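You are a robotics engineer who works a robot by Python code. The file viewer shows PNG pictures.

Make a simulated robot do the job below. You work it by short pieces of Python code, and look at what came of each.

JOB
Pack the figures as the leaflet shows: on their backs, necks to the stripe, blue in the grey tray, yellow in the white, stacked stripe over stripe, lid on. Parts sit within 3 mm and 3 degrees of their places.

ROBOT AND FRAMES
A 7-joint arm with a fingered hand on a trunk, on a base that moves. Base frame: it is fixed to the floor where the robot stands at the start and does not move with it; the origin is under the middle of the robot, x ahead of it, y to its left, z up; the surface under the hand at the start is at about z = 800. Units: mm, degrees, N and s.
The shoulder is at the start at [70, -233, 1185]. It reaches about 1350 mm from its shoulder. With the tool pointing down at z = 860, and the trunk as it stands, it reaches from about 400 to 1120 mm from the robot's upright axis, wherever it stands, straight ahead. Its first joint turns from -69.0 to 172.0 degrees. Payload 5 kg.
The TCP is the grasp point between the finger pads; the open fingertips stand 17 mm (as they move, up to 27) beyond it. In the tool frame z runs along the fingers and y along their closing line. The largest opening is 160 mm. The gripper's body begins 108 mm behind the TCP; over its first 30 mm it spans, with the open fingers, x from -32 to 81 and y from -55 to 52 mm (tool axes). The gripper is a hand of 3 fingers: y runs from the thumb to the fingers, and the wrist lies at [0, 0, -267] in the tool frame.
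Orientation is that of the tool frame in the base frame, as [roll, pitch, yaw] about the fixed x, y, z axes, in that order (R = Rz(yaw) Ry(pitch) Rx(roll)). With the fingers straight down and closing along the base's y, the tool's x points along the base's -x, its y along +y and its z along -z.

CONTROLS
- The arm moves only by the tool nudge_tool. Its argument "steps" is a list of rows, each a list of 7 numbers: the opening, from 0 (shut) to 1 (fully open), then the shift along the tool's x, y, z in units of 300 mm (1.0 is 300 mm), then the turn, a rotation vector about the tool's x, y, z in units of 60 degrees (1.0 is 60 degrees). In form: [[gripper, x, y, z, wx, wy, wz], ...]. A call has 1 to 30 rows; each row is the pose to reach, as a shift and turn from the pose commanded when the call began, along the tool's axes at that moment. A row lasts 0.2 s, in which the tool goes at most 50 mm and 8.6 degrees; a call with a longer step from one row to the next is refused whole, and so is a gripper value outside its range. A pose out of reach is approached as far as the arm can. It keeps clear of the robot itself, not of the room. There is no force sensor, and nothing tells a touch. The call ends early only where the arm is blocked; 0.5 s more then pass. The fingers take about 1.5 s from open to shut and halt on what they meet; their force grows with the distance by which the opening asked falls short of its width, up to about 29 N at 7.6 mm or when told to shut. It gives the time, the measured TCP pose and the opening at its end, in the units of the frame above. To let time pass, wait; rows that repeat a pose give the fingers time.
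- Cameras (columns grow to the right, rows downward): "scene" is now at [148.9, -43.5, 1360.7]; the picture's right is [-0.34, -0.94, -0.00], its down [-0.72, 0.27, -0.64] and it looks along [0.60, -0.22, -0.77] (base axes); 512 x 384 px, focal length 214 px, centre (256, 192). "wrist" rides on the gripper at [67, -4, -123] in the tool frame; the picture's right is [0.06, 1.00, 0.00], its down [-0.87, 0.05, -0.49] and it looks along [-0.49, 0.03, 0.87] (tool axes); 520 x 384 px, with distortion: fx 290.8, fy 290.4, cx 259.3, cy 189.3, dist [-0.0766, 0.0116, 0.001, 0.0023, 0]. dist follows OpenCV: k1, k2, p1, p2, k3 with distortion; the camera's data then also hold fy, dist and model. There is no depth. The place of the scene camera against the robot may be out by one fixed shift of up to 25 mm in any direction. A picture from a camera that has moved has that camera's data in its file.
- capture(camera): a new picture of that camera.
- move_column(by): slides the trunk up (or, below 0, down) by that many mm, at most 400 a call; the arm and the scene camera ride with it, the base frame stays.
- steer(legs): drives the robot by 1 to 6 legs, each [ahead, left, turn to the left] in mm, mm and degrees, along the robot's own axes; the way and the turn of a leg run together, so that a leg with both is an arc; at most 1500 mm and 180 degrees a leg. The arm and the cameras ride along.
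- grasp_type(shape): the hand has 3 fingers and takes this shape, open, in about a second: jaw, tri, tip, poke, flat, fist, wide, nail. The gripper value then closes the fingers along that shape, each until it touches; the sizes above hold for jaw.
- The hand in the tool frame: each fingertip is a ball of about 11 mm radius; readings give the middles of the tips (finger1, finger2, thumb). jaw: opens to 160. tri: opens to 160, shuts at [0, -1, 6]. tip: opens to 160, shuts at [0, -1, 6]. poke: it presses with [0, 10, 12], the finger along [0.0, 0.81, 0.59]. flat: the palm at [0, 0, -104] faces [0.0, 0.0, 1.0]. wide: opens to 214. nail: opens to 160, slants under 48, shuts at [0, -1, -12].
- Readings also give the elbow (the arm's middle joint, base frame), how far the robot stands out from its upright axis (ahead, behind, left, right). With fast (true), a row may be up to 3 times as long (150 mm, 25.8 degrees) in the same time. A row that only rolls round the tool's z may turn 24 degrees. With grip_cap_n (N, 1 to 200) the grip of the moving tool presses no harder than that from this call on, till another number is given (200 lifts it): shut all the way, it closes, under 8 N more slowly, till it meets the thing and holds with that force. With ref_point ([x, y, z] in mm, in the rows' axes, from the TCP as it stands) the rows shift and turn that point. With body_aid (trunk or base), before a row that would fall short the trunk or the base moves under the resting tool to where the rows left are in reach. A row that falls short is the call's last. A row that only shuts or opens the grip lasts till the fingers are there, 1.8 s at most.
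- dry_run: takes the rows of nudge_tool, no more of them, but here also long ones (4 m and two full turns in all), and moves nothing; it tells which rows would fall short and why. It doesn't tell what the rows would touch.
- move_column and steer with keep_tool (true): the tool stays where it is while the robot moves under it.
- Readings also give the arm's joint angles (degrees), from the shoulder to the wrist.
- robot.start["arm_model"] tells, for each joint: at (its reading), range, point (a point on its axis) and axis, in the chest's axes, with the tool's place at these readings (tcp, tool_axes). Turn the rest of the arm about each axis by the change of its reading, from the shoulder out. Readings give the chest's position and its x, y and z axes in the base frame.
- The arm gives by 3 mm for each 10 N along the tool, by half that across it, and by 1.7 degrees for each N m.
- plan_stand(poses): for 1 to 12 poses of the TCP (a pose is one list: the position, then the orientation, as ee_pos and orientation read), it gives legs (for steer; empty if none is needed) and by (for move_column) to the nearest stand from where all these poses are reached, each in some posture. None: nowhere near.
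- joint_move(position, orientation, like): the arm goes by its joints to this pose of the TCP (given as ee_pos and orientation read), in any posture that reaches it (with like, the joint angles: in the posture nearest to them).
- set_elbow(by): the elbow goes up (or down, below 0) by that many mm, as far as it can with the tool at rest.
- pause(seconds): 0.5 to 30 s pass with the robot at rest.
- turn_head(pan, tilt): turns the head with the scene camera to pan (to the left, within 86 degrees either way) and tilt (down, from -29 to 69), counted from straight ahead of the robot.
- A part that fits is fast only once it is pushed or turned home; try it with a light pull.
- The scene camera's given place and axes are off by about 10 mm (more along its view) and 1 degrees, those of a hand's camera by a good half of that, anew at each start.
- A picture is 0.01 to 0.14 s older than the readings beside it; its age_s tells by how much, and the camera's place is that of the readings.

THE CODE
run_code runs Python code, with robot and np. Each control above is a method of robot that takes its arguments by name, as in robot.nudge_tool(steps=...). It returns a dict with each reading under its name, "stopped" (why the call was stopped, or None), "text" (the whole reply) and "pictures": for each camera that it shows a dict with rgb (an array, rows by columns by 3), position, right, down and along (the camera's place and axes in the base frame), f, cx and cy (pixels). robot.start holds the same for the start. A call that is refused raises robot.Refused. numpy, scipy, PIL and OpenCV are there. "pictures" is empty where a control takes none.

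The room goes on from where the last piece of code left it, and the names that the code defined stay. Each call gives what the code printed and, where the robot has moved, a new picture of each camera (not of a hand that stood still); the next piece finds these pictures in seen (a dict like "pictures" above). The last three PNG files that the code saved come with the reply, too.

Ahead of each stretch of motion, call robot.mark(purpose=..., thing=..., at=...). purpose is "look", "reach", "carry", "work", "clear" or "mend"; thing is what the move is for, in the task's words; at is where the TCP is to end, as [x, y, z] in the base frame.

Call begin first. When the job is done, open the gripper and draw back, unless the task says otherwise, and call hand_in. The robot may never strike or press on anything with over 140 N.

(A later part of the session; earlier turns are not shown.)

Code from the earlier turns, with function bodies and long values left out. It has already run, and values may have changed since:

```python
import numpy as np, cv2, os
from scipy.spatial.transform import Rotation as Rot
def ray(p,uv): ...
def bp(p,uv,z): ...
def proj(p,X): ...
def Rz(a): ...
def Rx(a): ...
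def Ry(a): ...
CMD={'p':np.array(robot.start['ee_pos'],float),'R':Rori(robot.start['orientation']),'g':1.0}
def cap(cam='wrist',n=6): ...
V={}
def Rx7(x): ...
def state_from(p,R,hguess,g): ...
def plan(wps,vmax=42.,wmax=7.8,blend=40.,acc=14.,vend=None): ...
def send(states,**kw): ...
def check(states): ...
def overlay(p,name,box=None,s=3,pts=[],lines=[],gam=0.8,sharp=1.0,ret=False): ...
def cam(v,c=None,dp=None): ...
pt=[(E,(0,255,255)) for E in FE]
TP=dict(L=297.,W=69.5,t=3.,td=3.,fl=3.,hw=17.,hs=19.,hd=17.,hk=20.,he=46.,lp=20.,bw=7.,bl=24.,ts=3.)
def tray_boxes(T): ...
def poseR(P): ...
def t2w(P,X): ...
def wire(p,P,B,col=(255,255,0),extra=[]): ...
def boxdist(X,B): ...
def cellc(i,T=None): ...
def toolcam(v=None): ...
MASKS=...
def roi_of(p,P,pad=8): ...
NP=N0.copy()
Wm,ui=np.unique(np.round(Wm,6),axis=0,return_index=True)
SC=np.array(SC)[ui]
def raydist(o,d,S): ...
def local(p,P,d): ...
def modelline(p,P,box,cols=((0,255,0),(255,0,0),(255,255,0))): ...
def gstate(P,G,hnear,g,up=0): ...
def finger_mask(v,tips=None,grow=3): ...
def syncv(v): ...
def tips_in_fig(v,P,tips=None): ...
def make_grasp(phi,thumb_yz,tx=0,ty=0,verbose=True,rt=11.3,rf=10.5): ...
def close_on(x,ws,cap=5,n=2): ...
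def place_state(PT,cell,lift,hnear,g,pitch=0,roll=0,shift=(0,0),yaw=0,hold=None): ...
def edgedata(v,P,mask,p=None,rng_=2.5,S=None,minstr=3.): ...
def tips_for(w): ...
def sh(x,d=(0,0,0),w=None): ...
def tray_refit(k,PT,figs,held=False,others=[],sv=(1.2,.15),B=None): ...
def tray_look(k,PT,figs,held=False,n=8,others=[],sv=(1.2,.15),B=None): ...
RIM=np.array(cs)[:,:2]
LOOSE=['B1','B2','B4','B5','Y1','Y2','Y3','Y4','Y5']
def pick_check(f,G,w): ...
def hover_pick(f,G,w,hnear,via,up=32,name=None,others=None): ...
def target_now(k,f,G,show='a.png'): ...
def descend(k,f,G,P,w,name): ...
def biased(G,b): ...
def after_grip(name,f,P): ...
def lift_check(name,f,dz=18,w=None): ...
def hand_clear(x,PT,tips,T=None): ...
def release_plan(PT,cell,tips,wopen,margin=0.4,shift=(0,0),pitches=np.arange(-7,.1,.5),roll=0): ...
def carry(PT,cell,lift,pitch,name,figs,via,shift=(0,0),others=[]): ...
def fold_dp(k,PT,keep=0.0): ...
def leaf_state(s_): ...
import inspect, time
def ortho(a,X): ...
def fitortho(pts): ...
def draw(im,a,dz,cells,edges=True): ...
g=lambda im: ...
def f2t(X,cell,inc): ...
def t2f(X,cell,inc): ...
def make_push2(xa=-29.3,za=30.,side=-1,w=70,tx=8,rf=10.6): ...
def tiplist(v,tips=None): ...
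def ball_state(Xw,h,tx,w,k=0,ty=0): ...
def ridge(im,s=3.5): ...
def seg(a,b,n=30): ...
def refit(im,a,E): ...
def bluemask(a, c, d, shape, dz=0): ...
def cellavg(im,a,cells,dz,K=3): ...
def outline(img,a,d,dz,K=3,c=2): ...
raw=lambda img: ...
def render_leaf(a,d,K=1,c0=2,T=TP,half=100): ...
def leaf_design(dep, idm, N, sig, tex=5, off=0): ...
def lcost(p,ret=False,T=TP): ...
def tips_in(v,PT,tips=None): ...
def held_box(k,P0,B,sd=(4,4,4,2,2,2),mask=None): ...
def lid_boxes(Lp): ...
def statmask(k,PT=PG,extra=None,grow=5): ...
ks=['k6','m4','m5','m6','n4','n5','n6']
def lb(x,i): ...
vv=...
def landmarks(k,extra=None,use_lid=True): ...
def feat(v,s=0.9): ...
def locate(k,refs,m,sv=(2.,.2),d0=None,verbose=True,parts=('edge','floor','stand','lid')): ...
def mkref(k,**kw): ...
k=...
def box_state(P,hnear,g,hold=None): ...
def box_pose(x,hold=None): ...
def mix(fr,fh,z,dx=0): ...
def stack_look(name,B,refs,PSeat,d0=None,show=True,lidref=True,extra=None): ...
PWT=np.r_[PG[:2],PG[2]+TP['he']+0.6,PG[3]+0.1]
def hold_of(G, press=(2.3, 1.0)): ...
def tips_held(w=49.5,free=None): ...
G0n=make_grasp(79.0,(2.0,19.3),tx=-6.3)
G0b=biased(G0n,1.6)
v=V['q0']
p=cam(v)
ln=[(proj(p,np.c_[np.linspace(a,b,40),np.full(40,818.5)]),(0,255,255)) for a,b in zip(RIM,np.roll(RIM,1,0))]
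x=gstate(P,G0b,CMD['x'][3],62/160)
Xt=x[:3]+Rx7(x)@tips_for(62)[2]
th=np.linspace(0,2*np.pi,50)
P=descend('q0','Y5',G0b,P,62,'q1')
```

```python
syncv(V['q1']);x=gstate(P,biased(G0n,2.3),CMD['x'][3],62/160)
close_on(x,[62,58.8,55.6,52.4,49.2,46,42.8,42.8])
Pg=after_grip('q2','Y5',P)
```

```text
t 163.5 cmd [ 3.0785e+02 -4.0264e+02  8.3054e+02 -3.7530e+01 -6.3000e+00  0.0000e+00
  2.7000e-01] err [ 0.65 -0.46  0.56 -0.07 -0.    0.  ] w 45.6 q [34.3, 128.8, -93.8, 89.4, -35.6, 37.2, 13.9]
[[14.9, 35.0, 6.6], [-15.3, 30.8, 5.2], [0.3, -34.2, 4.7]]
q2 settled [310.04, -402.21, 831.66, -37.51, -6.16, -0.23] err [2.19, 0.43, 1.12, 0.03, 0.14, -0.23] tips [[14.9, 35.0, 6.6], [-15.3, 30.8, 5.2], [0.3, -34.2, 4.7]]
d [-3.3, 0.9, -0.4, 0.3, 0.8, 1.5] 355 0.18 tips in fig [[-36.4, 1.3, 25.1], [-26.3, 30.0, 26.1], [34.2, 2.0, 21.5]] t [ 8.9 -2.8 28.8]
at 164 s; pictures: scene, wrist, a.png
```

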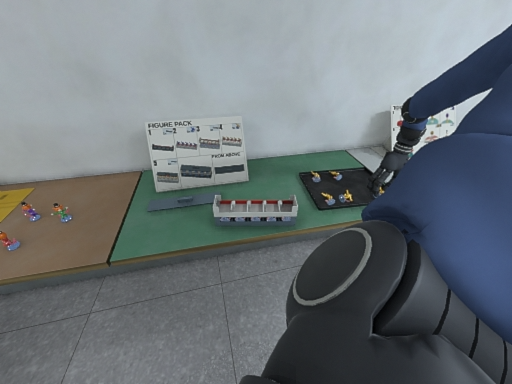

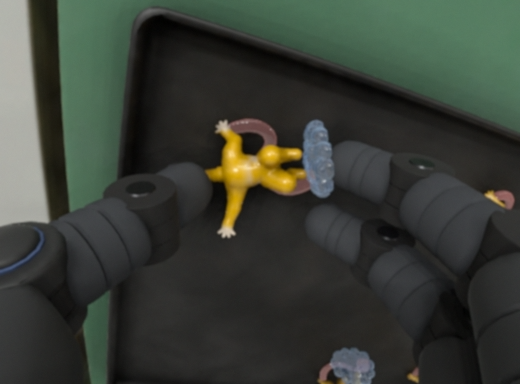

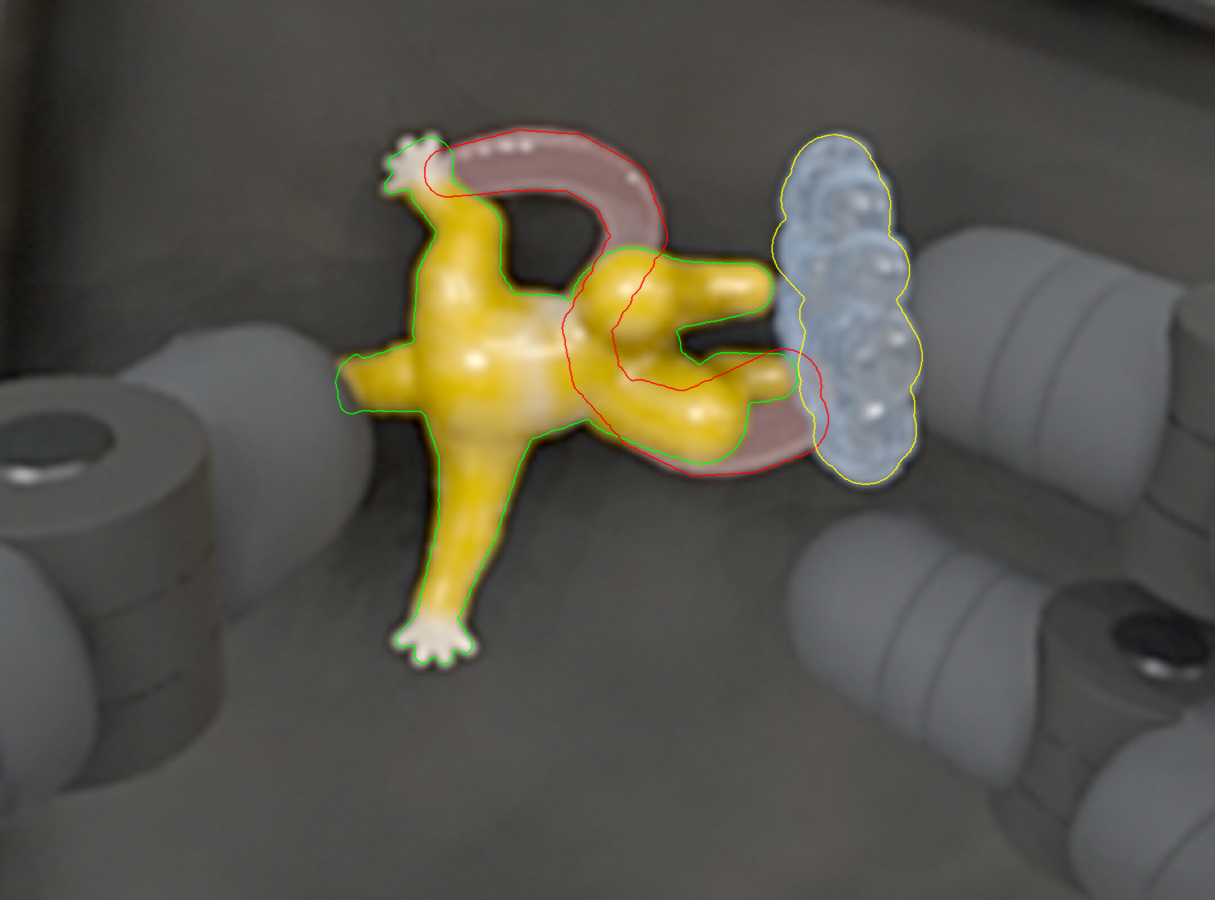

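```python
xt=place_state(PWT,0,7,20,39/160,pitch=-4,shift=(1.2,1.3))
robot.mark(purpose='carry',thing='yellow figure',at=[float(q) for q in xt[:3]])
Ph=lift_check('q3','Y5',dz=24,w=39)
for sy in (1,1.5,2):
    try:
        l,pi=release_plan(PWT,0,V['q3']['tips'],64,margin=.4,shift=(1.3,sy));x=place_state(PWT,0,l,30,.25,pitch=pi,shift=(1.3,sy));print(sy,np.round(x[3:6],1),hand_clear(x,PWT,V['q3']['tips']))
    except Exception as ex:
        x=place_state(PWT,0,7,30,.25,pitch=-3,shift=(1.3,sy));print('none',sy,hand_clear(x,PWT,V['q3']['tips']))
```

```text
t 164.9 cmd [ 3.0785e+02 -4.0264e+02  8.5454e+02 -3.7530e+01 -6.3000e+00  0.0000e+00
  2.4000e-01] err [-0.05  0.44  1.16 -0.07 -0.    0.  ] w 45.8 q [33.2, 130.3, -92.2, 89.7, -36.5, 38.6, 13.6]
[[14.9, 35.0, 6.6], [-15.0, 29.8, 5.9], [0.3, -34.2, 4.7]]
q3 settled [308.08, -403.15, 855.09, -37.55, -6.16, -0.09] err [0.23, -0.51, 0.55, -0.01, 0.14, -0.09] tips [[14.9, 35.0, 6.6], [-15.0, 29.8, 5.9], [0.3, -34.2, 4.7]]
d [0.0, -0.2, 0.1, 0.1, -0.1, 0.1] 353 0.2 tips in fig [[-36.5, 1.4, 25.0], [-25.5, 29.7, 25.2], [34.2, 2.1, 21.4]] t [ 9.1 -2.9 28.7]
release lift 6.8 pitch -3.5 drops [5.4 6.9]
1 [19.3 -1.  -0.6] (array([0.5, 3.2, 0.4]), [[-35.0, -116.0, 30.9], [-24.1, -87.8, 31.8], [35.7, -115.3, 31.7]])
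release lift 6.8 pitch -3.5 drops [5.4 6.9]
1.5 [19.3 -1.  -0.6] (array([0.5, 3.2, 0.4]), [[-35.0, -115.5, 30.9], [-24.1, -87.3, 31.8], [35.7, -114.8, 31.7]])
release lift 6.8 pitch -3.5 drops [5.4 6.9]
2 [19.3 -1.  -0.6] (array([0.5, 3.2, 0.4]), [[-35.0, -115.0, 30.9], [-24.1, -86.8, 31.8], [35.7, -114.3, 31.7]])
at 165 s; pictures: scene, wrist, a.png
```

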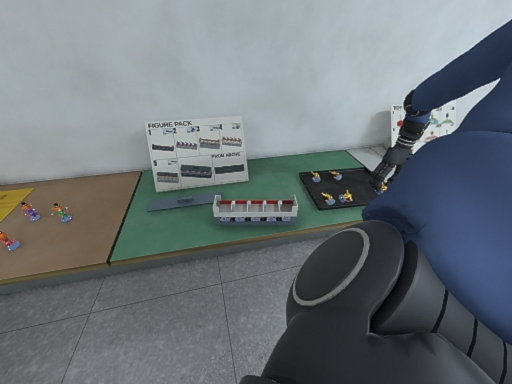

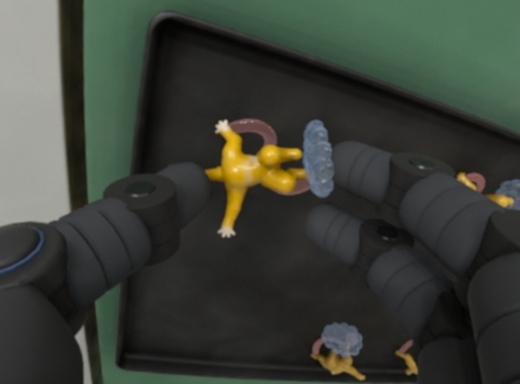

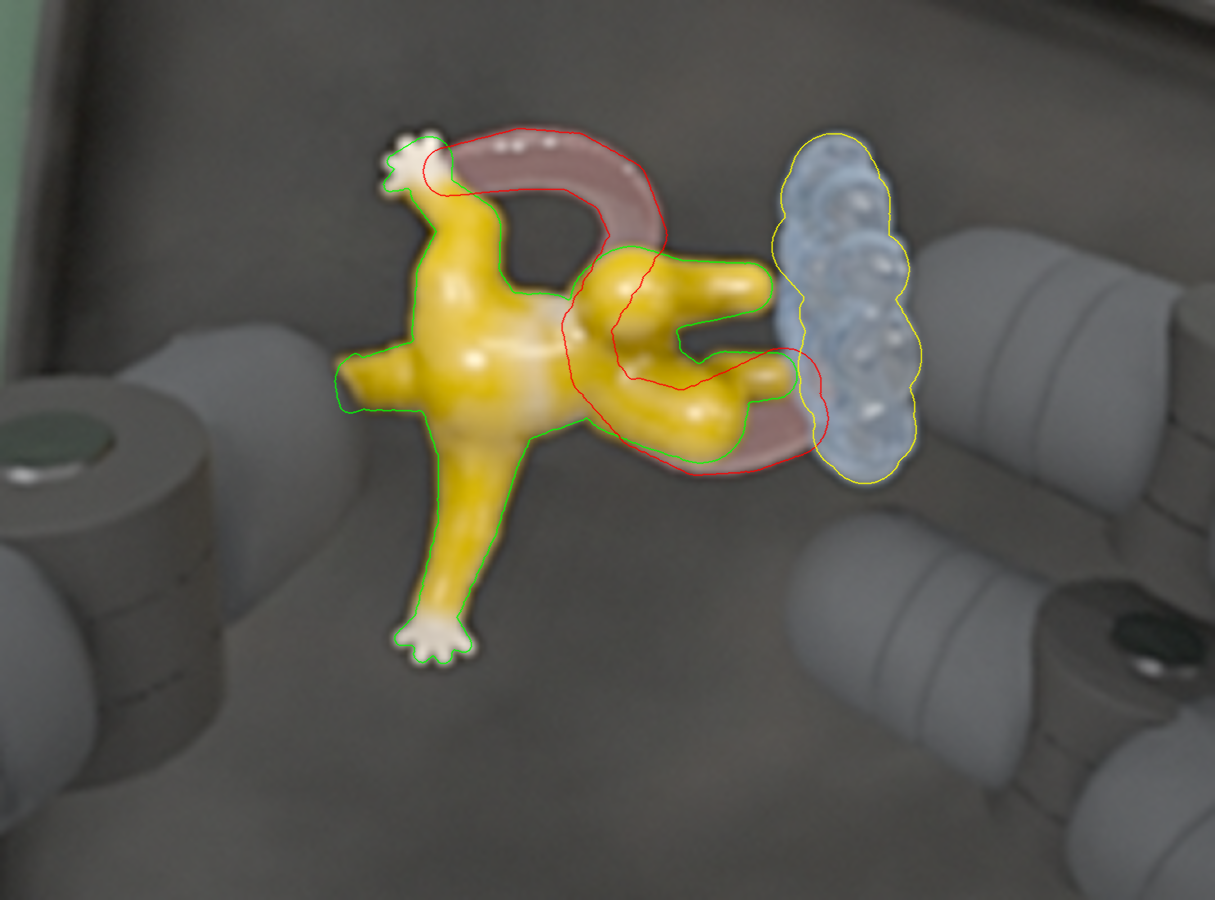

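```python
LOOSE.remove('Y5')
v=carry(PWT,0,52,-3.5,'q4',[],[(0.03,925),(0.5,955),(0.95,952)],shift=(1.3,3))
```

```text
t 169.4 cmd [ 6.0663e+02 -5.3010e+01  9.3415e+02  1.9340e+01 -1.0500e+00 -6.1000e-01
  2.4000e-01] err [ 1.77 -0.89  1.85  0.16 -0.05  0.01] w 39.3 q [23.1, 131.6, -44.9, 131.1, -53.1, 19.6, 3.6]
q4 settled [607.87, -52.48, 934.31, 19.59, -0.98, -0.76] err [1.23, 0.53, 0.16, 0.25, 0.07, -0.15] tips [[14.8, 30.5, 5.5], [-15.2, 30.0, 6.0], [-0.5, -31.5, 5.2]]
dp [0.16, 1.28, -0.19, 0.04, 0.03, -0.19] 601 0.24
d [1.3, 0.4, 1.4, 5.9, 4.0, 2.3] 175 0.66 tips in fig [[-34.0, 5.3, 22.7], [-24.7, 33.7, 20.3], [29.7, 1.5, 21.0]] t [ 8.4 -3.9 27.2]
in cell [1.4, 5.4, 53.7, 5.9, 4.2, -1.2] tips clear [24.  43.6 24. ]
at 169 s; pictures: scene, wrist, a.png
```

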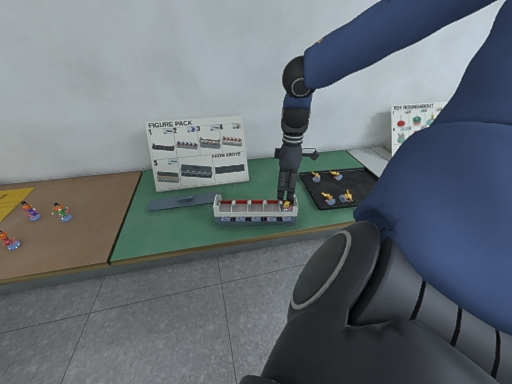

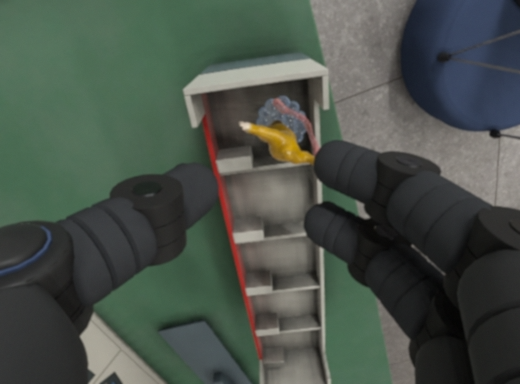

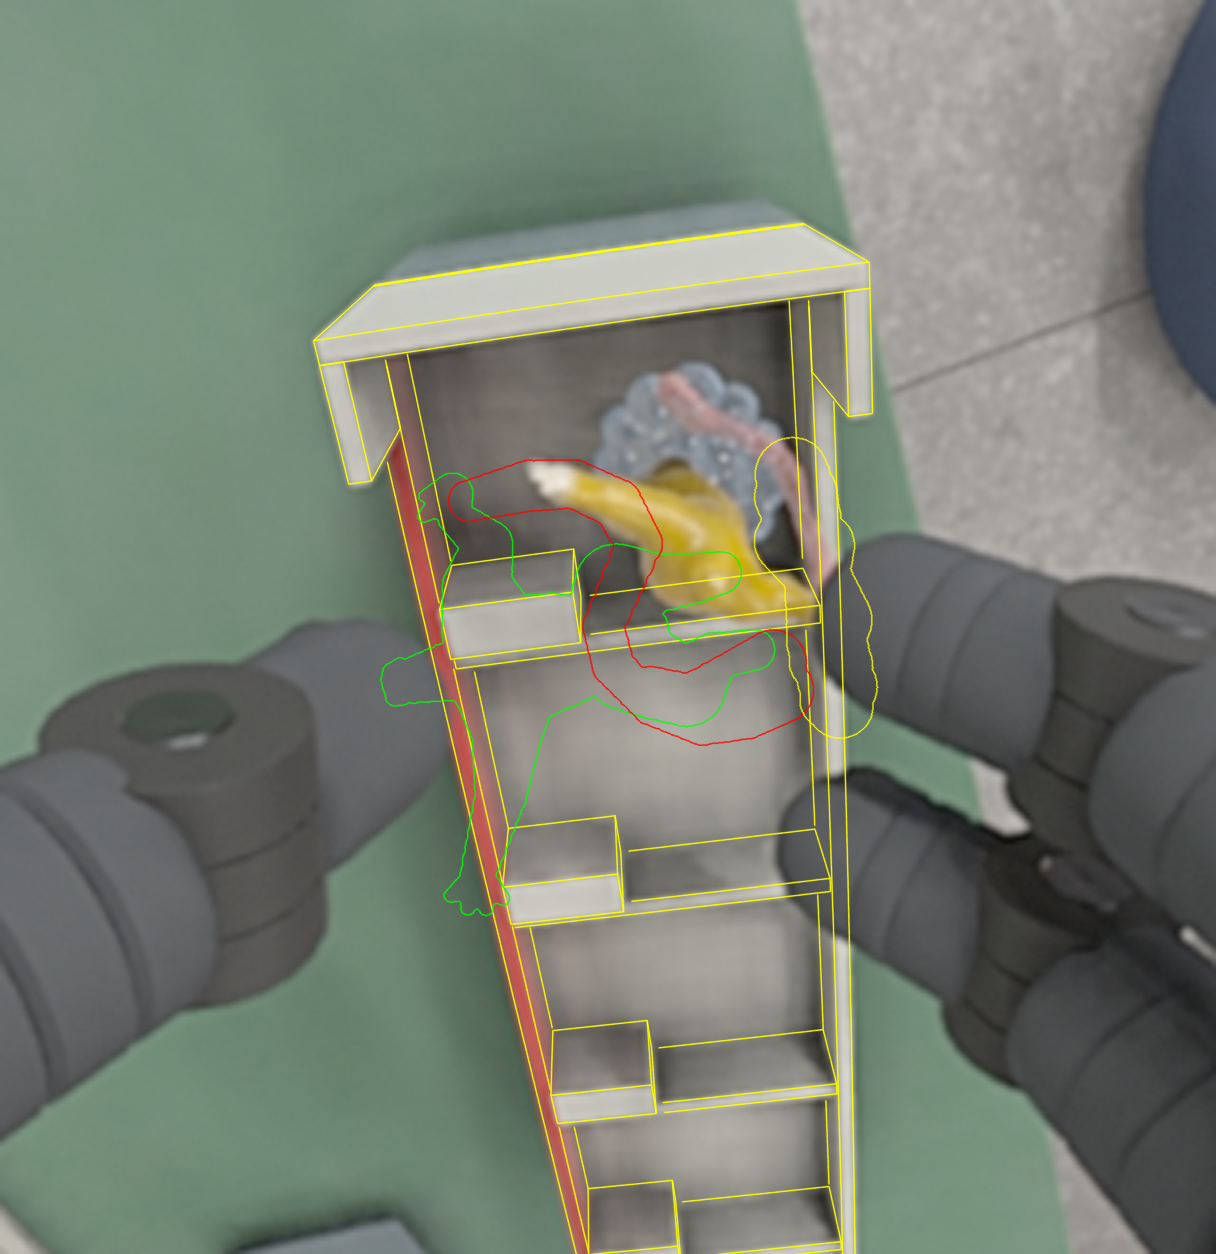

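```python
v=V['q4'];MASKS['q4']=finger_mask(v);v=tray_refit('q4',PWT,[]);p=cam(v)
overlay(v,'a.png',(220,70,340,190),9,gam=0.7)
sc=cap('scene',10);overlay(sc,'b.png',(255,180,315,230),18,gam=0.8)
```

```text
dp [0.16, 1.28, -0.2, 0.05, 0.03, -0.19] 775 0.25
at 169 s; pictures: a.png, b.png
```

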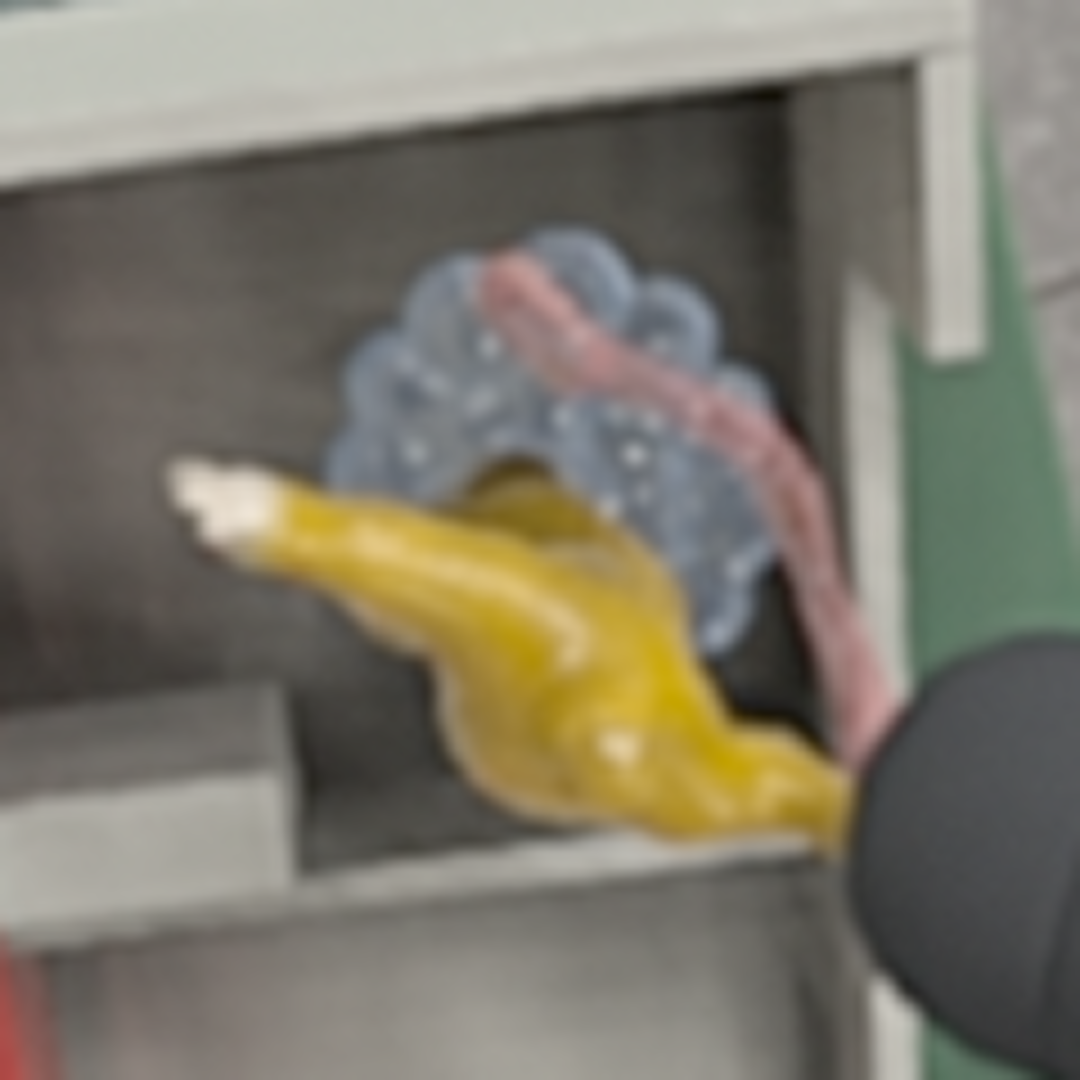

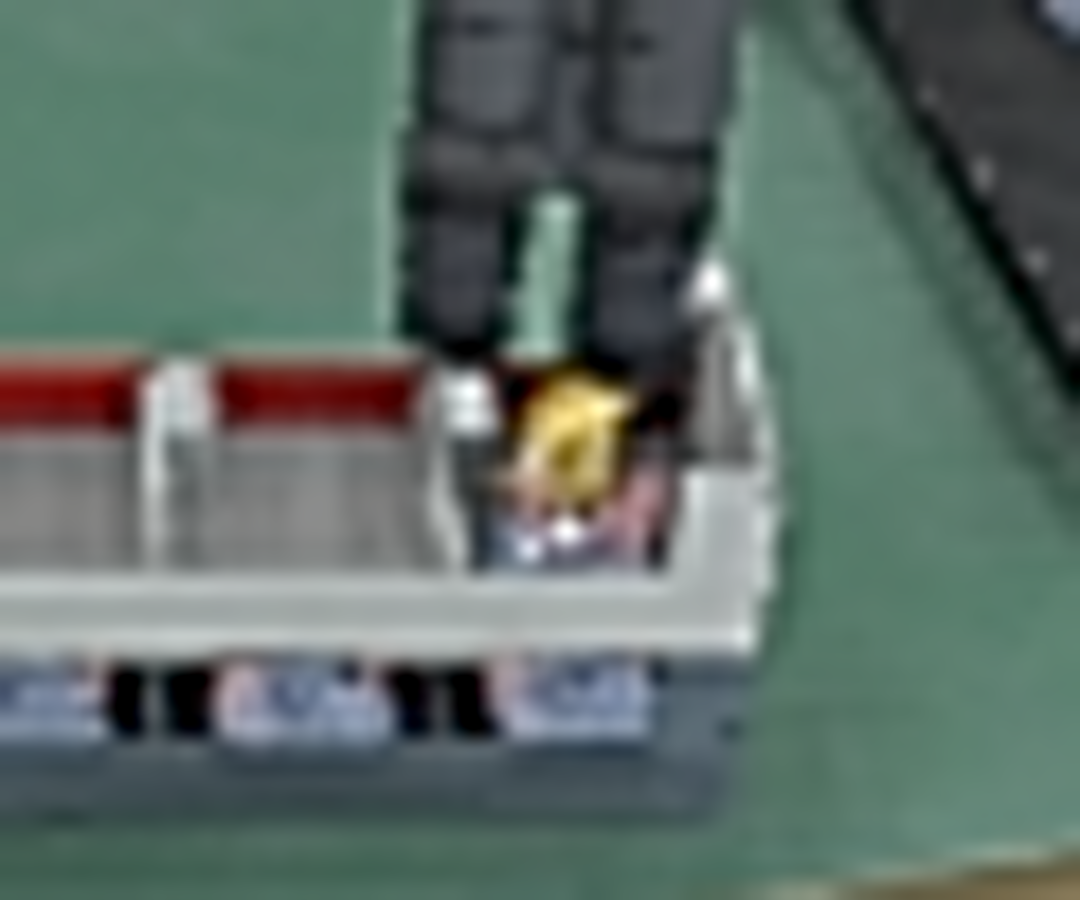

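```python
def toP(t,R):
    z=R[:,2];ax=np.cross(R.T@[0,0,1.],[0,0,1.]);sn=np.linalg.norm(ax);ang=np.arctan2(sn,R[2,2]);rv=ax/max(sn,1e-9)*ang
    Rt=Rot.from_rotvec(rv).as_matrix();Y=R@Rt.T;return np.r_[t,np.degrees(np.arctan2(Y[1,0],Y[0,0])),np.degrees(rv[:2])]
def fitany(obs,P0,sd=(5,5,5,15,15,15),piv=(-10,1.5,16),gates=((5,2),(4,1.2),(3,.8),(2,.5))):
    t0,R0=np.array(P0[:3]),poseR(P0);piv=np.array(piv,float);S=Wm@NP;x=np.zeros(6);sd=np.array(sd,float)
    def mk(x):
        R=Rot.from_rotvec(x[3:],degrees=True).as_matrix()@R0;return toP(t0+R0@piv+x[:3]-R@piv,R)
    for gate,fs in gates:
        P=mk(x);data=[(p,[ray(p,q) if len(q) else q for q in edgedata(v,P,m,p,rng_=gate)]) for v,p,m in obs]
        for it in range(5):
            P=mk(x);R=poseR(P);H=np.diag(1/sd**2);g_=H@x;al=[]
            for p,Q in data:
                mm=np.linalg.norm(p['position']-P[:3])/290
                for c_,d in enumerate(Q):
                    if not len(d): continue
                    ii=np.nonzero(SC==c_)[0];o,dd=local(p,P,d);s,k,u,_=raydist(o,dd,S[ii]);uw=u@R.T;cw=(S[ii[k],:3]-piv)@R.T
                    J=np.c_[uw,np.cross(cw,uw)*np.pi/180];w=0.35/(1+(s/(fs*max(mm,.6)/.6))**2)/(mm*.5)**2
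                    H=H+J.T@(J*w[:,None]);g_=g_+J.T@(w*s);al.append(s/mm)
            x=x-np.linalg.solve(H,g_)
    al=np.concatenate(al);return mk(x),len(al),round(float(np.median(np.abs(al))),2),np.round(np.sqrt(np.diag(np.linalg.inv(H))),2)
ZC=PWT[2]+TP['fl']
Xd=bp(p,np.array([220+555/9,70+470/9]),ZC+5);print((Xd-t2w(PWT,cellc(0)))@poseR(PWT))
res_=[]
for yw in (-150,-140,-130,-120,-110):
    R=Rz(PWT[3]+yw)@Ry(-90);P0=toP(np.r_[Xd[:2],ZC]-R@[-28.6,1.7,16.5],R)
    P,n,e,sd=fitany([(v,p,MASKS['q4'])],P0,sd=(5,5,.3,.5,.5,15),piv=(-28.6,1.7,16.5));res_.append((n/(e+.2),P));print(yw,n,e,np.round((t2w(P,[-28.6,1.7,16.5])-t2w(PWT,cellc(0)))@poseR(PWT),1),np.round(poseR(PWT).T@poseR(P)[:,2],2))
P=max(res_,key=lambda r:r[0])[1]
P,n,e,sd=fitany([(v,p,MASKS['q4'])],P,piv=(-28.6,1.7,16.5),gates=((3,.8),(2,.5)));print(n,e,sd,np.round((t2w(P,[-28.6,1.7,16.5])-t2w(PWT,cellc(0)))@poseR(PWT),1));print(np.round(poseR(PWT).T@poseR(P),3))
PST=P
overlay(v,'a.png',(220,70,340,190),9,lines=modelline(p,P,roi_of(p,P))+wire(p,PWT,tray_boxes(TP)),gam=0.7)
```

```text
[-12.77379657   4.38510799   5.        ]
-150 158 0.42 [-12.9   4.6   0.1] [ 0.92  0.39 -0.  ]
-140 108 0.66 [-14.2   4.3   0.1] [ 0.79  0.61 -0.02]
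-130 108 0.63 [-12.9   4.6   0.1] [ 0.61  0.79 -0.01]
-120 107 0.72 [-13.    4.3   0.1] [ 0.59  0.81 -0.01]
-110 90 0.85 [-12.5   5.5   0. ] [0.29 0.96 0.01]
157 0.42 [0.16 0.19 0.68 0.3  0.27 0.27] [-12.8   4.5   1.2]
[[ 0.007  0.388  0.922]
 [-0.022 -0.921  0.388]
 [ 1.    -0.023  0.002]]
at 169 s; pictures: a.png
```

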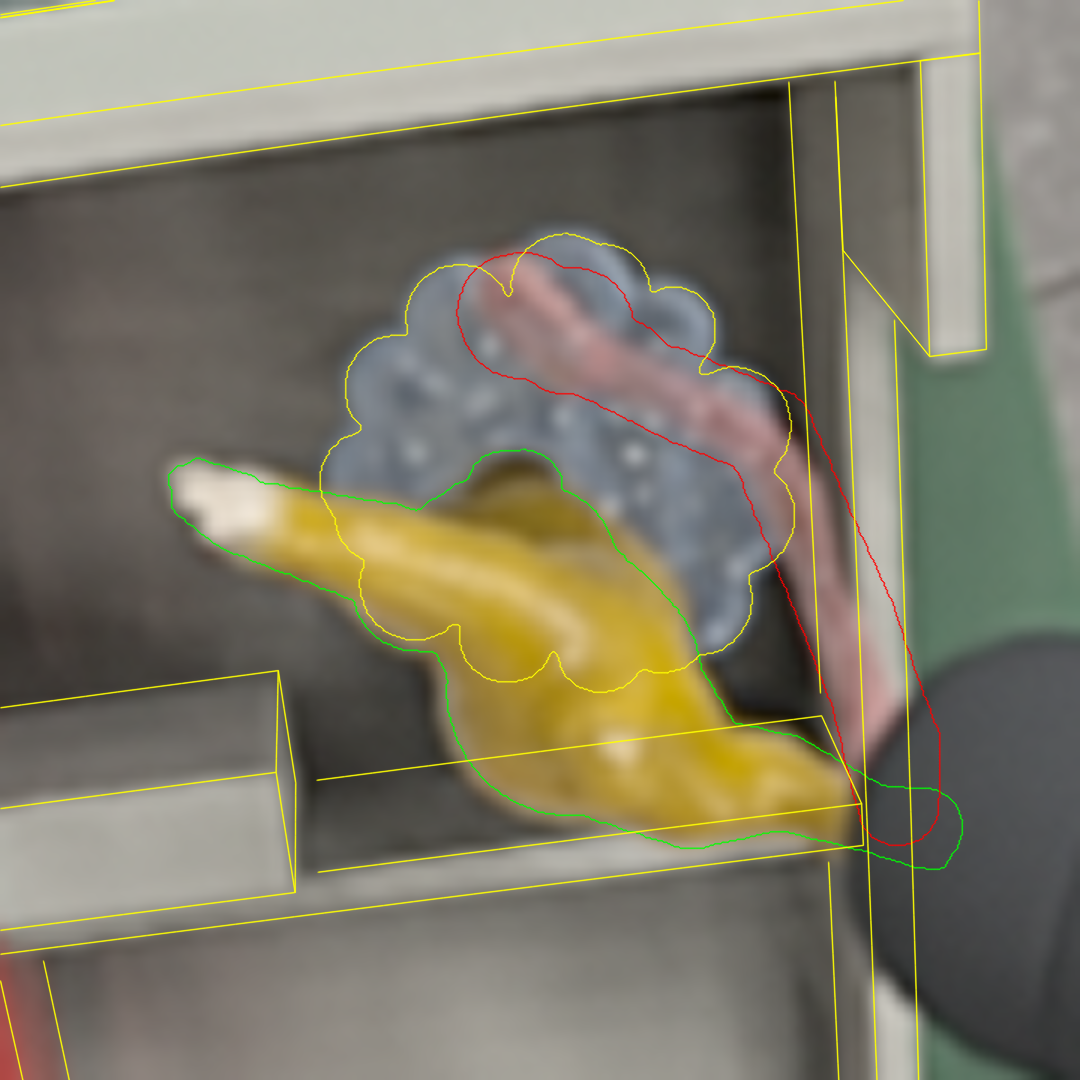

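```python
R=Rz(PWT[3]+22.8-180)@Ry(-90);PST=toP(t2w(PWT,cellc(0)+[-12.85,4.55,0])-R@[-28.6,1.7,16.5],R)
S=Wm@NP;Sb=S.copy();Sb[SC==1,3]*=.85
def sd_n(X,S_=Sb):
    D=X[:,None]-S_[None,:,:3];L=np.linalg.norm(D,axis=2);k=(L-S_[:,3]).argmin(1);i=np.arange(len(X));return L[i,k]-S_[k,3],D[i,k]/L[i,k][:,None],k
def hit(X0,d,r,S_=Sb):
    oc=S_[:,:3]-X0;b=oc@d;h=(S_[:,3]+r)**2-(oc**2).sum(1)+b*b;t=np.where(h>0,b-np.sqrt(np.maximum(h,0)),1e9);k=t.argmin()
    if t[k]>1e8: return None,None,None
    X=X0+d*t[k];n=(X-S_[k,:3])/(S_[k,3]+r);return X,n,t[k]
def links(tips,R):
    fl=np.radians(np.clip(62-.42*(abs(tips[0][1]-tips[2][1])-22),25,52))
    return np.array([[0,np.sin(fl),-np.cos(fl)]]*2+[[0,-np.sin(fl*.85),-np.cos(fl*.85)]])@R.T
def forces(C,N,ey):
    A=np.vstack([np.hstack([np.eye(3)]*len(C)),np.hstack([np.cross(c-C.mean(0),np.eye(3)).T for c in C])/10,np.r_[np.zeros(3*len(C)-3),ey][None]])
    Q=np.zeros((3*len(C),)*2)
    for i,n in enumerate(N): Q[3*i:3*i+3,3*i:3*i+3]=np.eye(3)-np.outer(n,n)*.999
    f=np.linalg.lstsq(np.block([[Q,A.T],[A,np.zeros((7,7))]]),np.r_[np.zeros(3*len(C)+6),1],rcond=None)[0][:3*len(C)].reshape(-1,3)
    fn=-(f*N).sum(1);ft=np.linalg.norm(f+fn[:,None]*N,axis=1);return fn,ft
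Bt=tray_boxes(TP);Rs=poseR(PST);Rw=poseR(PWT)
def stand_grasp(al,tx,ty,xf,yf,op=3.5):
    R=Rx7([0,0,0,PWT[3]+90+al,tx,ty]);Rl=Rs.T@R;ex,ey,ez=Rl.T
    Xt,nt,_=hit(np.array([xf,yf,18.5])-ey*60,ey,11.3)
    if Xt is None: return
    fs=[hit(Xt+ex*xo+ez*1.2+ey*80,-ey,10.6) for xo in (15,-15)]
    if fs[0][0] is None or fs[1][0] is None: return
    ds=np.array([80-f[2] for f in fs]);D=ds.max()
    if abs(ds[0]-ds[1])>2: return
    X=np.array([fs[0][0],fs[1][0],Xt]);N=np.array([fs[0][1],fs[1][1],nt]);C=X-N*[[10.6],[10.6],[11.3]];fn,ft=forces(C,N,ey)
    tcp=Xt+ey*(D/2+.2)-ez*4.9;tp=tips_for(D-22+2*op);Xo=tcp+tp@Rl.T;lk=links(tp,Rl)
    pts=np.vstack([Xo+lk*s for s in (0,7,14,22,30)]);cf=min(sd_n(pts-ez*u)[0].min() for u in (0,4,8,12,16,22,28))-11
    ct=min(boxdist((t2w(PST,pts-ez*u)-PWT[:3])@Rw,Bt).min() for u in (0,6))-11
    return dict(R=Rl,tcp=tcp,w=D-22,X=X,N=N,fn=fn,ft=ft,cf=cf,ct=ct,par=(al,tx,ty,xf,yf),gap=ds[0]-ds[1])
out=[];t0=time.time()
for al in range(20,66,5):
    for tx in (0,-8,-16,-24):
        for ty in (-16,-8,0,8,16):
            for xf in (6,8,10,12,14):
                for yf in (-3,-1,1,3):
                    g_=stand_grasp(al,tx,ty,xf,yf)
                    if g_ and g_['fn'].min()>.15: out.append(g_)
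print(len(out),time.time()-t0)
sc=lambda g_:(g_['ft']/g_['fn']).max()-.08*min(g_['cf'],2)-.1*min(g_['ct'],2.5)
for g_ in sorted(out,key=sc)[:16]: print(g_['par'],'w %.1f gap %.1f cf %.1f ct %.1f'%(g_['w'],g_['gap'],g_['cf'],g_['ct']),'fn',np.round(g_['fn'],2),'mu',np.round(g_['ft']/g_['fn'],2),np.round(g_['X']).tolist(),np.round(g_['N'],1).tolist())
```

```text
629 3.5604944229125977
(55, -16, 16, 14, -3) w 13.1 gap 1.0 cf 2.1 ct 2.2 fn [0.61 0.38 0.98] mu [0.26 0.08 0.22] [[22.0, 17.0, 12.0], [13.0, -7.0, -3.0], [9.0, -12.0, 34.0]] [[0.5, 0.4, -0.8], [0.2, 0.7, -0.7], [-0.1, -0.6, 0.8]]
(50, -16, 16, 14, -1) w 13.7 gap -1.2 cf 0.8 ct 2.8 fn [0.62 0.37 0.99] mu [0.21 0.17 0.2 ] [[21.0, 18.0, 12.0], [13.0, -7.0, -3.0], [9.0, -9.0, 36.0]] [[0.5, 0.4, -0.8], [0.2, 0.7, -0.7], [-0.1, -0.5, 0.9]]
(50, -8, 16, 12, -3) w 14.3 gap -1.5 cf 2.5 ct 0.3 fn [0.69 0.32 1.01] mu [0.12 0.07 0.08] [[17.0, 17.0, 10.0], [9.0, -7.0, -5.0], [10.0, -11.0, 34.0]] [[0.3, 0.5, -0.8], [0.2, 0.6, -0.8], [-0.1, -0.6, 0.8]]
(50, -8, 16, 14, -3) w 13.9 gap -1.7 cf 2.3 ct 1.6 fn [0.66 0.32 0.99] mu [0.26 0.1  0.2 ] [[19.0, 17.0, 11.0], [11.0, -8.0, -4.0], [12.0, -11.0, 35.0]] [[0.4, 0.5, -0.8], [0.2, 0.6, -0.8], [0.0, -0.6, 0.8]]
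(50, -16, 8, 14, -3) w 14.3 gap -1.4 cf 2.0 ct 2.1 fn [0.68 0.32 0.98] mu [0.03 0.31 0.29] [[19.0, 17.0, 11.0], [16.0, -8.0, -4.0], [9.0, -11.0, 34.0]] [[0.4, 0.5, -0.8], [0.1, 0.6, -0.8], [-0.1, -0.6, 0.8]]
(55, -8, 16, 12, -3) w 13.7 gap 1.3 cf 2.9 ct 0.1 fn [0.67 0.34 1.01] mu [0.12 0.03 0.09] [[17.0, 19.0, 11.0], [9.0, -6.0, -4.0], [10.0, -12.0, 34.0]] [[0.2, 0.5, -0.8], [0.2, 0.7, -0.7], [-0.1, -0.7, 0.8]]
(50, -8, 16, 14, -1) w 13.6 gap -1.3 cf 1.9 ct 0.8 fn [0.62 0.37 0.99] mu [0.21 0.17 0.19] [[19.0, 19.0, 12.0], [11.0, -6.0, -3.0], [11.0, -9.0, 36.0]] [[0.3, 0.5, -0.8], [0.2, 0.7, -0.7], [0.0, -0.5, 0.9]]
(55, -16, 8, 14, -3) w 13.8 gap 1.5 cf 2.9 ct 2.2 fn [0.66 0.34 0.97] mu [0.05 0.36 0.31] [[20.0, 18.0, 12.0], [15.0, -7.0, -3.0], [9.0, -12.0, 33.0]] [[0.4, 0.5, -0.8], [0.0, 0.7, -0.7], [-0.1, -0.7, 0.8]]
(55, -16, 16, 14, -1) w 13.5 gap 1.7 cf 2.4 ct 0.6 fn [0.6  0.39 0.98] mu [0.21 0.17 0.21] [[21.0, 19.0, 13.0], [13.0, -6.0, -2.0], [9.0, -10.0, 35.0]] [[0.5, 0.4, -0.8], [0.2, 0.8, -0.6], [-0.1, -0.6, 0.8]]
(50, -16, 16, 14, -3) w 14.1 gap -1.8 cf 1.4 ct 3.7 fn [0.67 0.32 0.98] mu [0.18 0.39 0.28] [[21.0, 16.0, 12.0], [14.0, -8.0, -4.0], [9.0, -11.0, 35.0]] [[0.5, 0.4, -0.8], [0.0, 0.7, -0.7], [-0.1, -0.6, 0.8]]
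(55, -8, 16, 14, -3) w 13.1 gap 1.1 cf 2.8 ct 0.5 fn [0.62 0.38 0.99] mu [0.24 0.03 0.21] [[19.0, 18.0, 12.0], [11.0, -6.0, -3.0], [12.0, -12.0, 34.0]] [[0.4, 0.5, -0.8], [0.2, 0.7, -0.7], [0.0, -0.7, 0.8]]
(50, -16, 0, 14, -3) w 14.4 gap -1.2 cf 2.5 ct 0.8 fn [0.71 0.29 0.98] mu [0.11 0.28 0.28] [[17.0, 18.0, 11.0], [18.0, -8.0, -4.0], [9.0, -11.0, 34.0]] [[0.3, 0.6, -0.8], [0.1, 0.6, -0.8], [-0.1, -0.6, 0.8]]
(50, -8, 16, 12, -1) w 14.0 gap -1.2 cf 2.0 ct -0.4 fn [0.66 0.33 1.  ] mu [0.11 0.19 0.09] [[17.0, 19.0, 11.0], [9.0, -6.0, -3.0], [9.0, -9.0, 35.0]] [[0.2, 0.6, -0.8], [0.2, 0.7, -0.7], [-0.1, -0.5, 0.9]]
(50, -8, 8, 12, -3) w 14.0 gap -1.0 cf 2.4 ct -1.4 fn [0.69 0.32 1.01] mu [0.04 0.07 0.1 ] [[15.0, 18.0, 10.0], [11.0, -8.0, -5.0], [10.0, -11.0, 34.0]] [[0.1, 0.6, -0.8], [0.2, 0.6, -0.8], [-0.1, -0.6, 0.8]]
(55, -8, 8, 14, -3) w 13.5 gap 1.7 cf 2.9 ct -0.3 fn [0.66 0.35 0.98] mu [0.07 0.04 0.23] [[17.0, 19.0, 11.0], [13.0, -7.0, -3.0], [12.0, -12.0, 33.0]] [[0.2, 0.6, -0.8], [0.2, 0.7, -0.7], [0.0, -0.7, 0.7]]
(50, -16, 16, 14, 1) w 13.0 gap -0.5 cf 0.4 ct 1.5 fn [0.59 0.4  0.98] mu [0.19 0.29 0.21] [[21.0, 20.0, 13.0], [13.0, -5.0, -1.0], [8.0, -7.0, 36.0]] [[0.4, 0.4, -0.8], [0.2, 0.8, -0.6], [-0.1, -0.4, 0.9]]
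at 169 s; pictures: none, as the robot has not moved
```

```python
for k in V:
    if V[k]['width']<40: print(k,V[k]['width'])
ks=[k for k in V if V[k]['width']<30]
k=ks[0];vv=V[k];pt=toolcam(vv)
ln=[]
for x_,col in ((26,(255,255,0)),):
    for y_ in range(10,90,10): ln.append((proj(pt,np.c_[np.full(20,x_),np.full(20,y_),np.linspace(-80,10,20)]),col))
    for z_ in range(-80,11,10): ln.append((proj(pt,np.c_[np.full(20,x_),np.linspace(10,80,20),np.full(20,z_)]),col))
for x_,col in ((11,(0,255,255)),):
    for y_ in range(-80,0,10): ln.append((proj(pt,np.c_[np.full(20,x_),np.full(20,y_),np.linspace(-80,10,20)]),col))
    for z_ in range(-80,11,10): ln.append((proj(pt,np.c_[np.full(20,x_),np.linspace(-80,-10,20),np.full(20,z_)]),col))
overlay(vv,'a.png',(0,100,520,384),2.8,lines=ln,gam=0.5);print(k,vv['tips'])
```

```text
Traceback (most recent call last):
  File "code149", line 2, in <module>
    if V[k]['width']<40: print(k,V[k]['width'])
       ~~~~^^^^^^^^^
KeyError: 'width'
at 169 s; pictures: none, as the robot has not moved
```

```python
ws={k:float(V[k]['tips'][0][1]-V[k]['tips'][2][1]-22) for k in V if 'tips' in V[k]};print({k:round(w) for k,w in ws.items() if w<45})
k=min(ws,key=ws.get);vv=V[k];pt=toolcam(vv)
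ln=[]
for x_,col in ((26,(255,255,0)),):
    for y_ in range(10,90,10): ln.append((proj(pt,np.c_[np.full(20,x_),np.full(20,y_),np.linspace(-70,10,20)]),col))
    for z_ in range(-70,11,10): ln.append((proj(pt,np.c_[np.full(20,x_),np.linspace(10,80,20),np.full(20,z_)]),col))
for x_,col in ((11,(0,255,255)),):
    for y_ in range(-80,0,10): ln.append((proj(pt,np.c_[np.full(20,x_),np.full(20,y_),np.linspace(-70,10,20)]),col))
    for z_ in range(-70,11,10): ln.append((proj(pt,np.c_[np.full(20,x_),np.linspace(-80,-10,20),np.full(20,z_)]),col))
overlay(vv,'a.png',(0,100,520,384),2.8,lines=ln,gam=0.5);print(k,vv['tips'])
```

```text
{'f5': 38, 'f6': 43, 'f8': 43, 'f9': 43, 'h0': 41, 'h1': 41, 'h2': 41, 'h5': 22, 'h6': 40, 'i2': 36, 'i4': 42, 'i5': 42, 'j0': 42, 'j1': 42, 'q4': 40}
h5 [[ 14.4  20.6   6.3]
 [-15.   20.1   6. ]
 [  0.  -23.2   4.4]]
at 169 s; pictures: a.png
```

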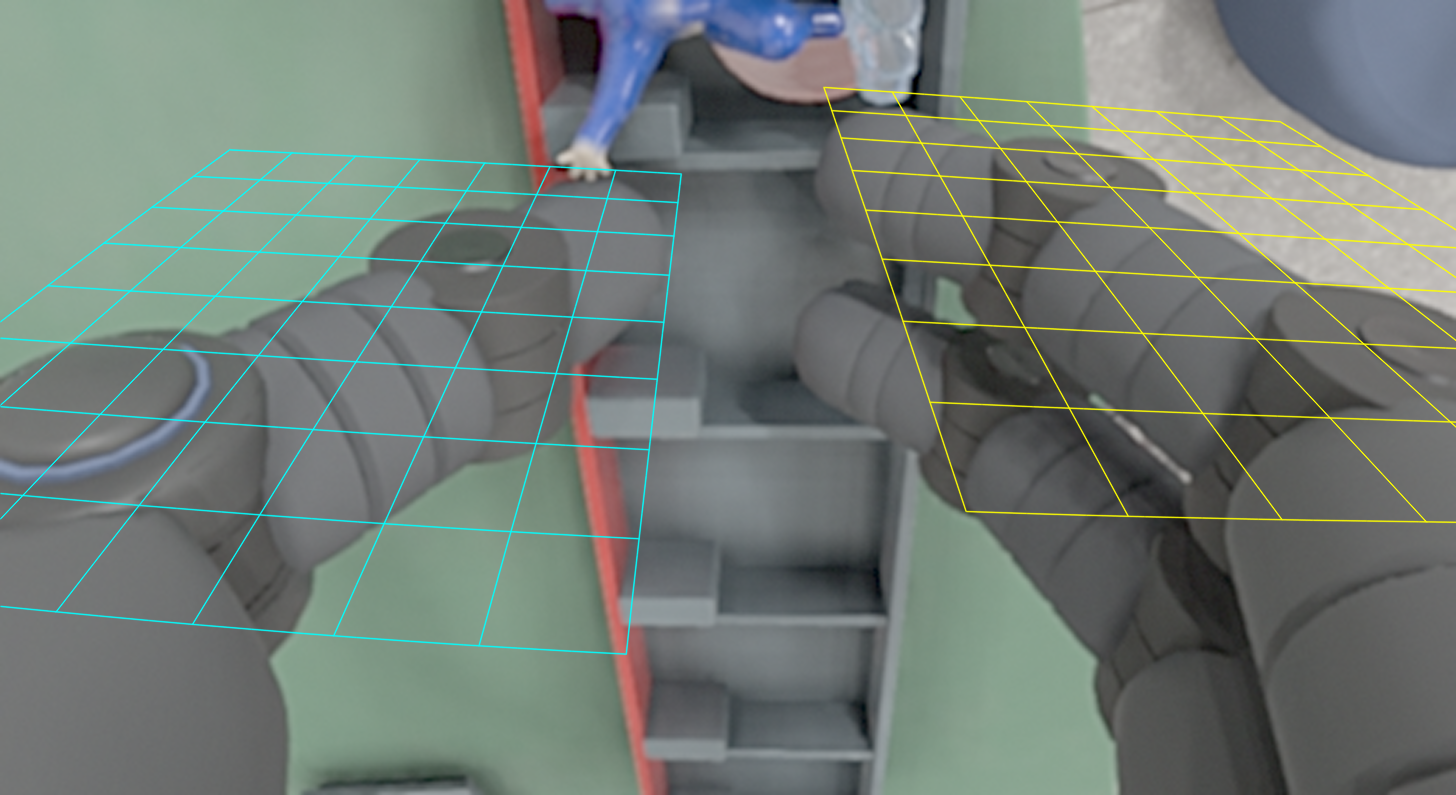

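```python
def hand_pts(w):
    d=(w-22)/2;out=[]
    for xo in (15,-15):
        ch=np.array([[xo,20.8+d,6,10.8],[xo,40+.72*d,-15-.1*d,11.5],[xo,61+.35*d,-48,13.5],[xo,48,-100,15]]);out+=[np.linspace(a,b,5)[:-1] for a,b in zip(ch,ch[1:])]
    ch=np.array([[0,-22.6-d,4.8,11.4],[0,-36-.8*d,-15,11.8],[0,-64-.4*d,-47,15],[0,-45,-100,15]]);out+=[np.linspace(a,b,5)[:-1] for a,b in zip(ch,ch[1:])]
    out.append(np.array([[0,0,-135,58],[55,0,-125,32],[85,0,-125,22],[0,0,-200,45],[0,0,-267,50]],float))
    return np.vstack(out)
def hand_world(x):
    H=hand_pts(x[6]*160);return x[:3]+H[:,:3]@Rx7(x).T,H[:,3]
def links(tips,R): return np.array([[0,.68,-.73]]*2+[[0,-.56,-.83]])@R.T
out=[]
for al in (48,50,52,54,56):
    for tx in (-10,-13,-16,-19):
        for ty in (6,10,14,18):
            for xf in (11,12,13,14):
                for yf in (-4,-3,-2,-1):
                    g_=stand_grasp(al,tx,ty,xf,yf,op=4)
                    if g_ and g_['fn'].min()>.15: out.append(g_)
sc=lambda g_:(g_['ft']/g_['fn']).max()-.08*min(g_['cf'],2.5)-.12*min(g_['ct'],2.5)+.03*abs(g_['gap'])
out=sorted(out,key=sc)
for g_ in out[:8]: print(g_['par'],'w %.1f gap %.1f cf %.1f ct %.1f'%(g_['w'],g_['gap'],g_['cf'],g_['ct']),'fn',np.round(g_['fn'],2),'mu',np.round(g_['ft']/g_['fn'],2),np.round(g_['X']).tolist())
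GS=out[0];ZT=800.5
def lay_state(xy,N,th,hnear,w,hold,roll=0,lift=0):
    R=Rz(N)@Ry(-th)@Rx(roll);z=-((S[:,:3]@R.T)[:,2]-S[:,3]).min();t=np.r_[xy,ZT+z+lift];t[:2]-=(R@[-28,1.7,.5])[:2]
    Rt=R@hold['R'].T;return state_from(t-Rt@hold['t'],Rt,hnear,w/160)
hs0=hold_of(GS)
for th in (40,35,30,26):
    x=lay_state([640,-215],43,th,-20,GS['w'],hs0);X,r_=hand_world(x);X2,_=hand_world(sh(x,(0,0,0),GS['w']+9));print(th,np.round(x[:6],1),'floor',np.round((X[:,2]-r_-ZT).min(),1),np.round((X2[:,2]-r_-ZT).min(),1),'stack',round((boxdist((X-PWT[:3])@Rw,Bt)-r_).min()))
```

```text
(52, -13, 14, 12, -4) w 13.3 gap -0.1 cf 2.3 ct 2.1 fn [0.69 0.32 1.01] mu [0.13 0.1  0.12] [[18.0, 17.0, 10.0], [11.0, -8.0, -5.0], [8.0, -12.0, 33.0]]
(54, -16, 14, 13, -3) w 13.5 gap 0.9 cf 2.5 ct 2.6 fn [0.66 0.35 1.  ] mu [0.15 0.11 0.17] [[20.0, 18.0, 12.0], [13.0, -7.0, -3.0], [8.0, -12.0, 34.0]]
(54, -16, 14, 13, -4) w 13.3 gap 0.7 cf 2.5 ct 3.2 fn [0.65 0.35 0.99] mu [0.19 0.14 0.19] [[20.0, 17.0, 11.0], [13.0, -8.0, -4.0], [8.0, -12.0, 33.0]]
(52, -13, 14, 13, -4) w 13.2 gap -0.3 cf 2.2 ct 2.6 fn [0.68 0.32 1.  ] mu [0.18 0.07 0.17] [[19.0, 17.0, 11.0], [12.0, -8.0, -4.0], [9.0, -12.0, 34.0]]
(54, -13, 14, 13, -4) w 13.3 gap 0.7 cf 2.9 ct 2.4 fn [0.65 0.35 0.99] mu [0.18 0.11 0.18] [[19.0, 17.0, 11.0], [12.0, -8.0, -4.0], [9.0, -12.0, 33.0]]
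(54, -13, 18, 12, -4) w 13.3 gap 0.6 cf 2.8 ct 2.6 fn [0.68 0.32 1.01] mu [0.21 0.06 0.11] [[19.0, 17.0, 11.0], [10.0, -7.0, -4.0], [8.0, -12.0, 33.0]]
(52, -13, 18, 12, -4) w 13.5 gap -0.5 cf 2.3 ct 2.7 fn [0.68 0.32 1.01] mu [0.21 0.07 0.11] [[19.0, 16.0, 11.0], [10.0, -8.0, -5.0], [8.0, -12.0, 34.0]]
(52, -16, 14, 13, -3) w 13.3 gap -0.2 cf 1.7 ct 2.9 fn [0.65 0.35 0.99] mu [0.15 0.1  0.17] [[20.0, 17.0, 11.0], [13.0, -8.0, -4.0], [8.0, -11.0, 34.0]]
40 [ 661.4 -204.6  841.4  -26.4   33.5   34.6] floor 9.5 7.2 stack 74
35 [ 664.1 -202.2  839.3  -27.3   38.4   36.1] floor 6.5 4.0 stack 74
30 [ 666.6 -199.8  836.9  -28.3   43.4   37.5] floor 1.0 -0.8 stack 74
26 [ 668.5 -198.1  834.9  -29.2   47.4   38.5] floor -4.6 -5.6 stack 76
at 169 s; pictures: none, as the robot has not moved
```

```python
def gs_state(P,G,w,back=0,hnear=80):
    R=poseR(P)@G['R'];return state_from(t2w(P,G['tcp'])-R[:,2]*back,R,hnear,w/160)
def full_clear(st,PT,figs):
    o=[]
    for x in st:
        X,r_=hand_world(x);o.append((round(float((boxdist((X-PT[:3])@poseR(PT),Bt)-r_).min()),1),round(float(min([(sd_n((X-P[:3])@poseR(P))[0]-r_).min() for P in figs]+[99])),1)))
    return o
syncv(V['q4']);xg=gs_state(PST,GS,21.5);xp=gs_state(PST,GS,21.5,28)
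a=CMD['x']+(xp-CMD['x'])*.55;a[2]=max(xp[2],CMD['x'][2])+5
st=plan([a,xp],blend=20,acc=11);print(np.round(xg,1),np.round(xp,1),full_clear(st+[gs_state(PST,GS,21.5,b) for b in (20,12,6,0)],PWT,[PST]))
if min(o[1] for o in full_clear(st,PWT,[PST]))>3 and check(st+[xg])[0]:
    robot.mark(purpose='mend',thing='yellow figure',at=[float(q) for q in xg[:3]])
    r=send(st)
    v=tray_look('q5',PWT,[PST]);p=cam(v)
    P,n,e,sd=fitany([(v,p,MASKS['q5']),(V['q4'],cam(V['q4']),MASKS['q4'])],PST,piv=(-28.6,1.7,16.5),gates=((3,.8),(2,.5)));print(n,e,sd,np.round((t2w(P,[-28.6,1.7,16.5])-t2w(PWT,cellc(0)))@poseR(PWT),1));print(np.round(poseR(PWT).T@poseR(P),3))
    overlay(v,'a.png',(160,60,370,270),5.5,lines=modelline(p,P,roi_of(p,P))+wire(p,PWT,Bt),gam=0.7)
```

```text
[ 6.008e+02 -3.780e+01  8.988e+02  8.270e+01 -1.300e+01  1.400e+01
  1.000e-01] [ 6.078e+02 -3.190e+01  9.252e+02  8.270e+01 -1.300e+01  1.400e+01
  1.000e-01] [(23.5, 16.9), (23.9, 17.8), (24.7, 19.1), (26.2, 20.8), (27.6, 22.0), (28.4, 22.1), (28.4, 20.9), (27.5, 18.8), (25.8, 15.8), (24.6, 13.6), (23.6, 12.2), (23.0, 11.6), (16.1, 5.7), (10.1, 2.0), (6.7, 1.9), (2.8, 2.7)]
t 172.3 cmd [ 6.0779e+02 -3.1930e+01  9.2523e+02  8.2660e+01 -1.3000e+01  1.4000e+01
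  1.3000e-01] err [-0.79 -0.27  1.17  0.2  -0.24 -0.07] w 23.0 q [-0.6, 132.9, -24.7, 134.2, -63.4, 15.0, -46.9]
q5 settled [605.46, -32.6, 925.45, 82.9, -13.24, 13.9] err [-2.33, -0.67, 0.21, 0.25, -0.24, -0.1] tips [[15.1, 20.7, 4.7], [-15.3, 18.9, 5.3], [0.3, -19.8, 3.8]]
dp [1.5, 0.01, -0.38, 0.07, -0.1, -0.05] 328 0.21
334 0.38 [0.09 0.08 0.15 0.19 0.16 0.19] [-13.    4.8  -0.6]
[[ 0.015  0.384  0.923]
 [-0.013 -0.923  0.384]
 [ 1.    -0.018 -0.009]]
at 172 s; pictures: scene, wrist, a.png
```

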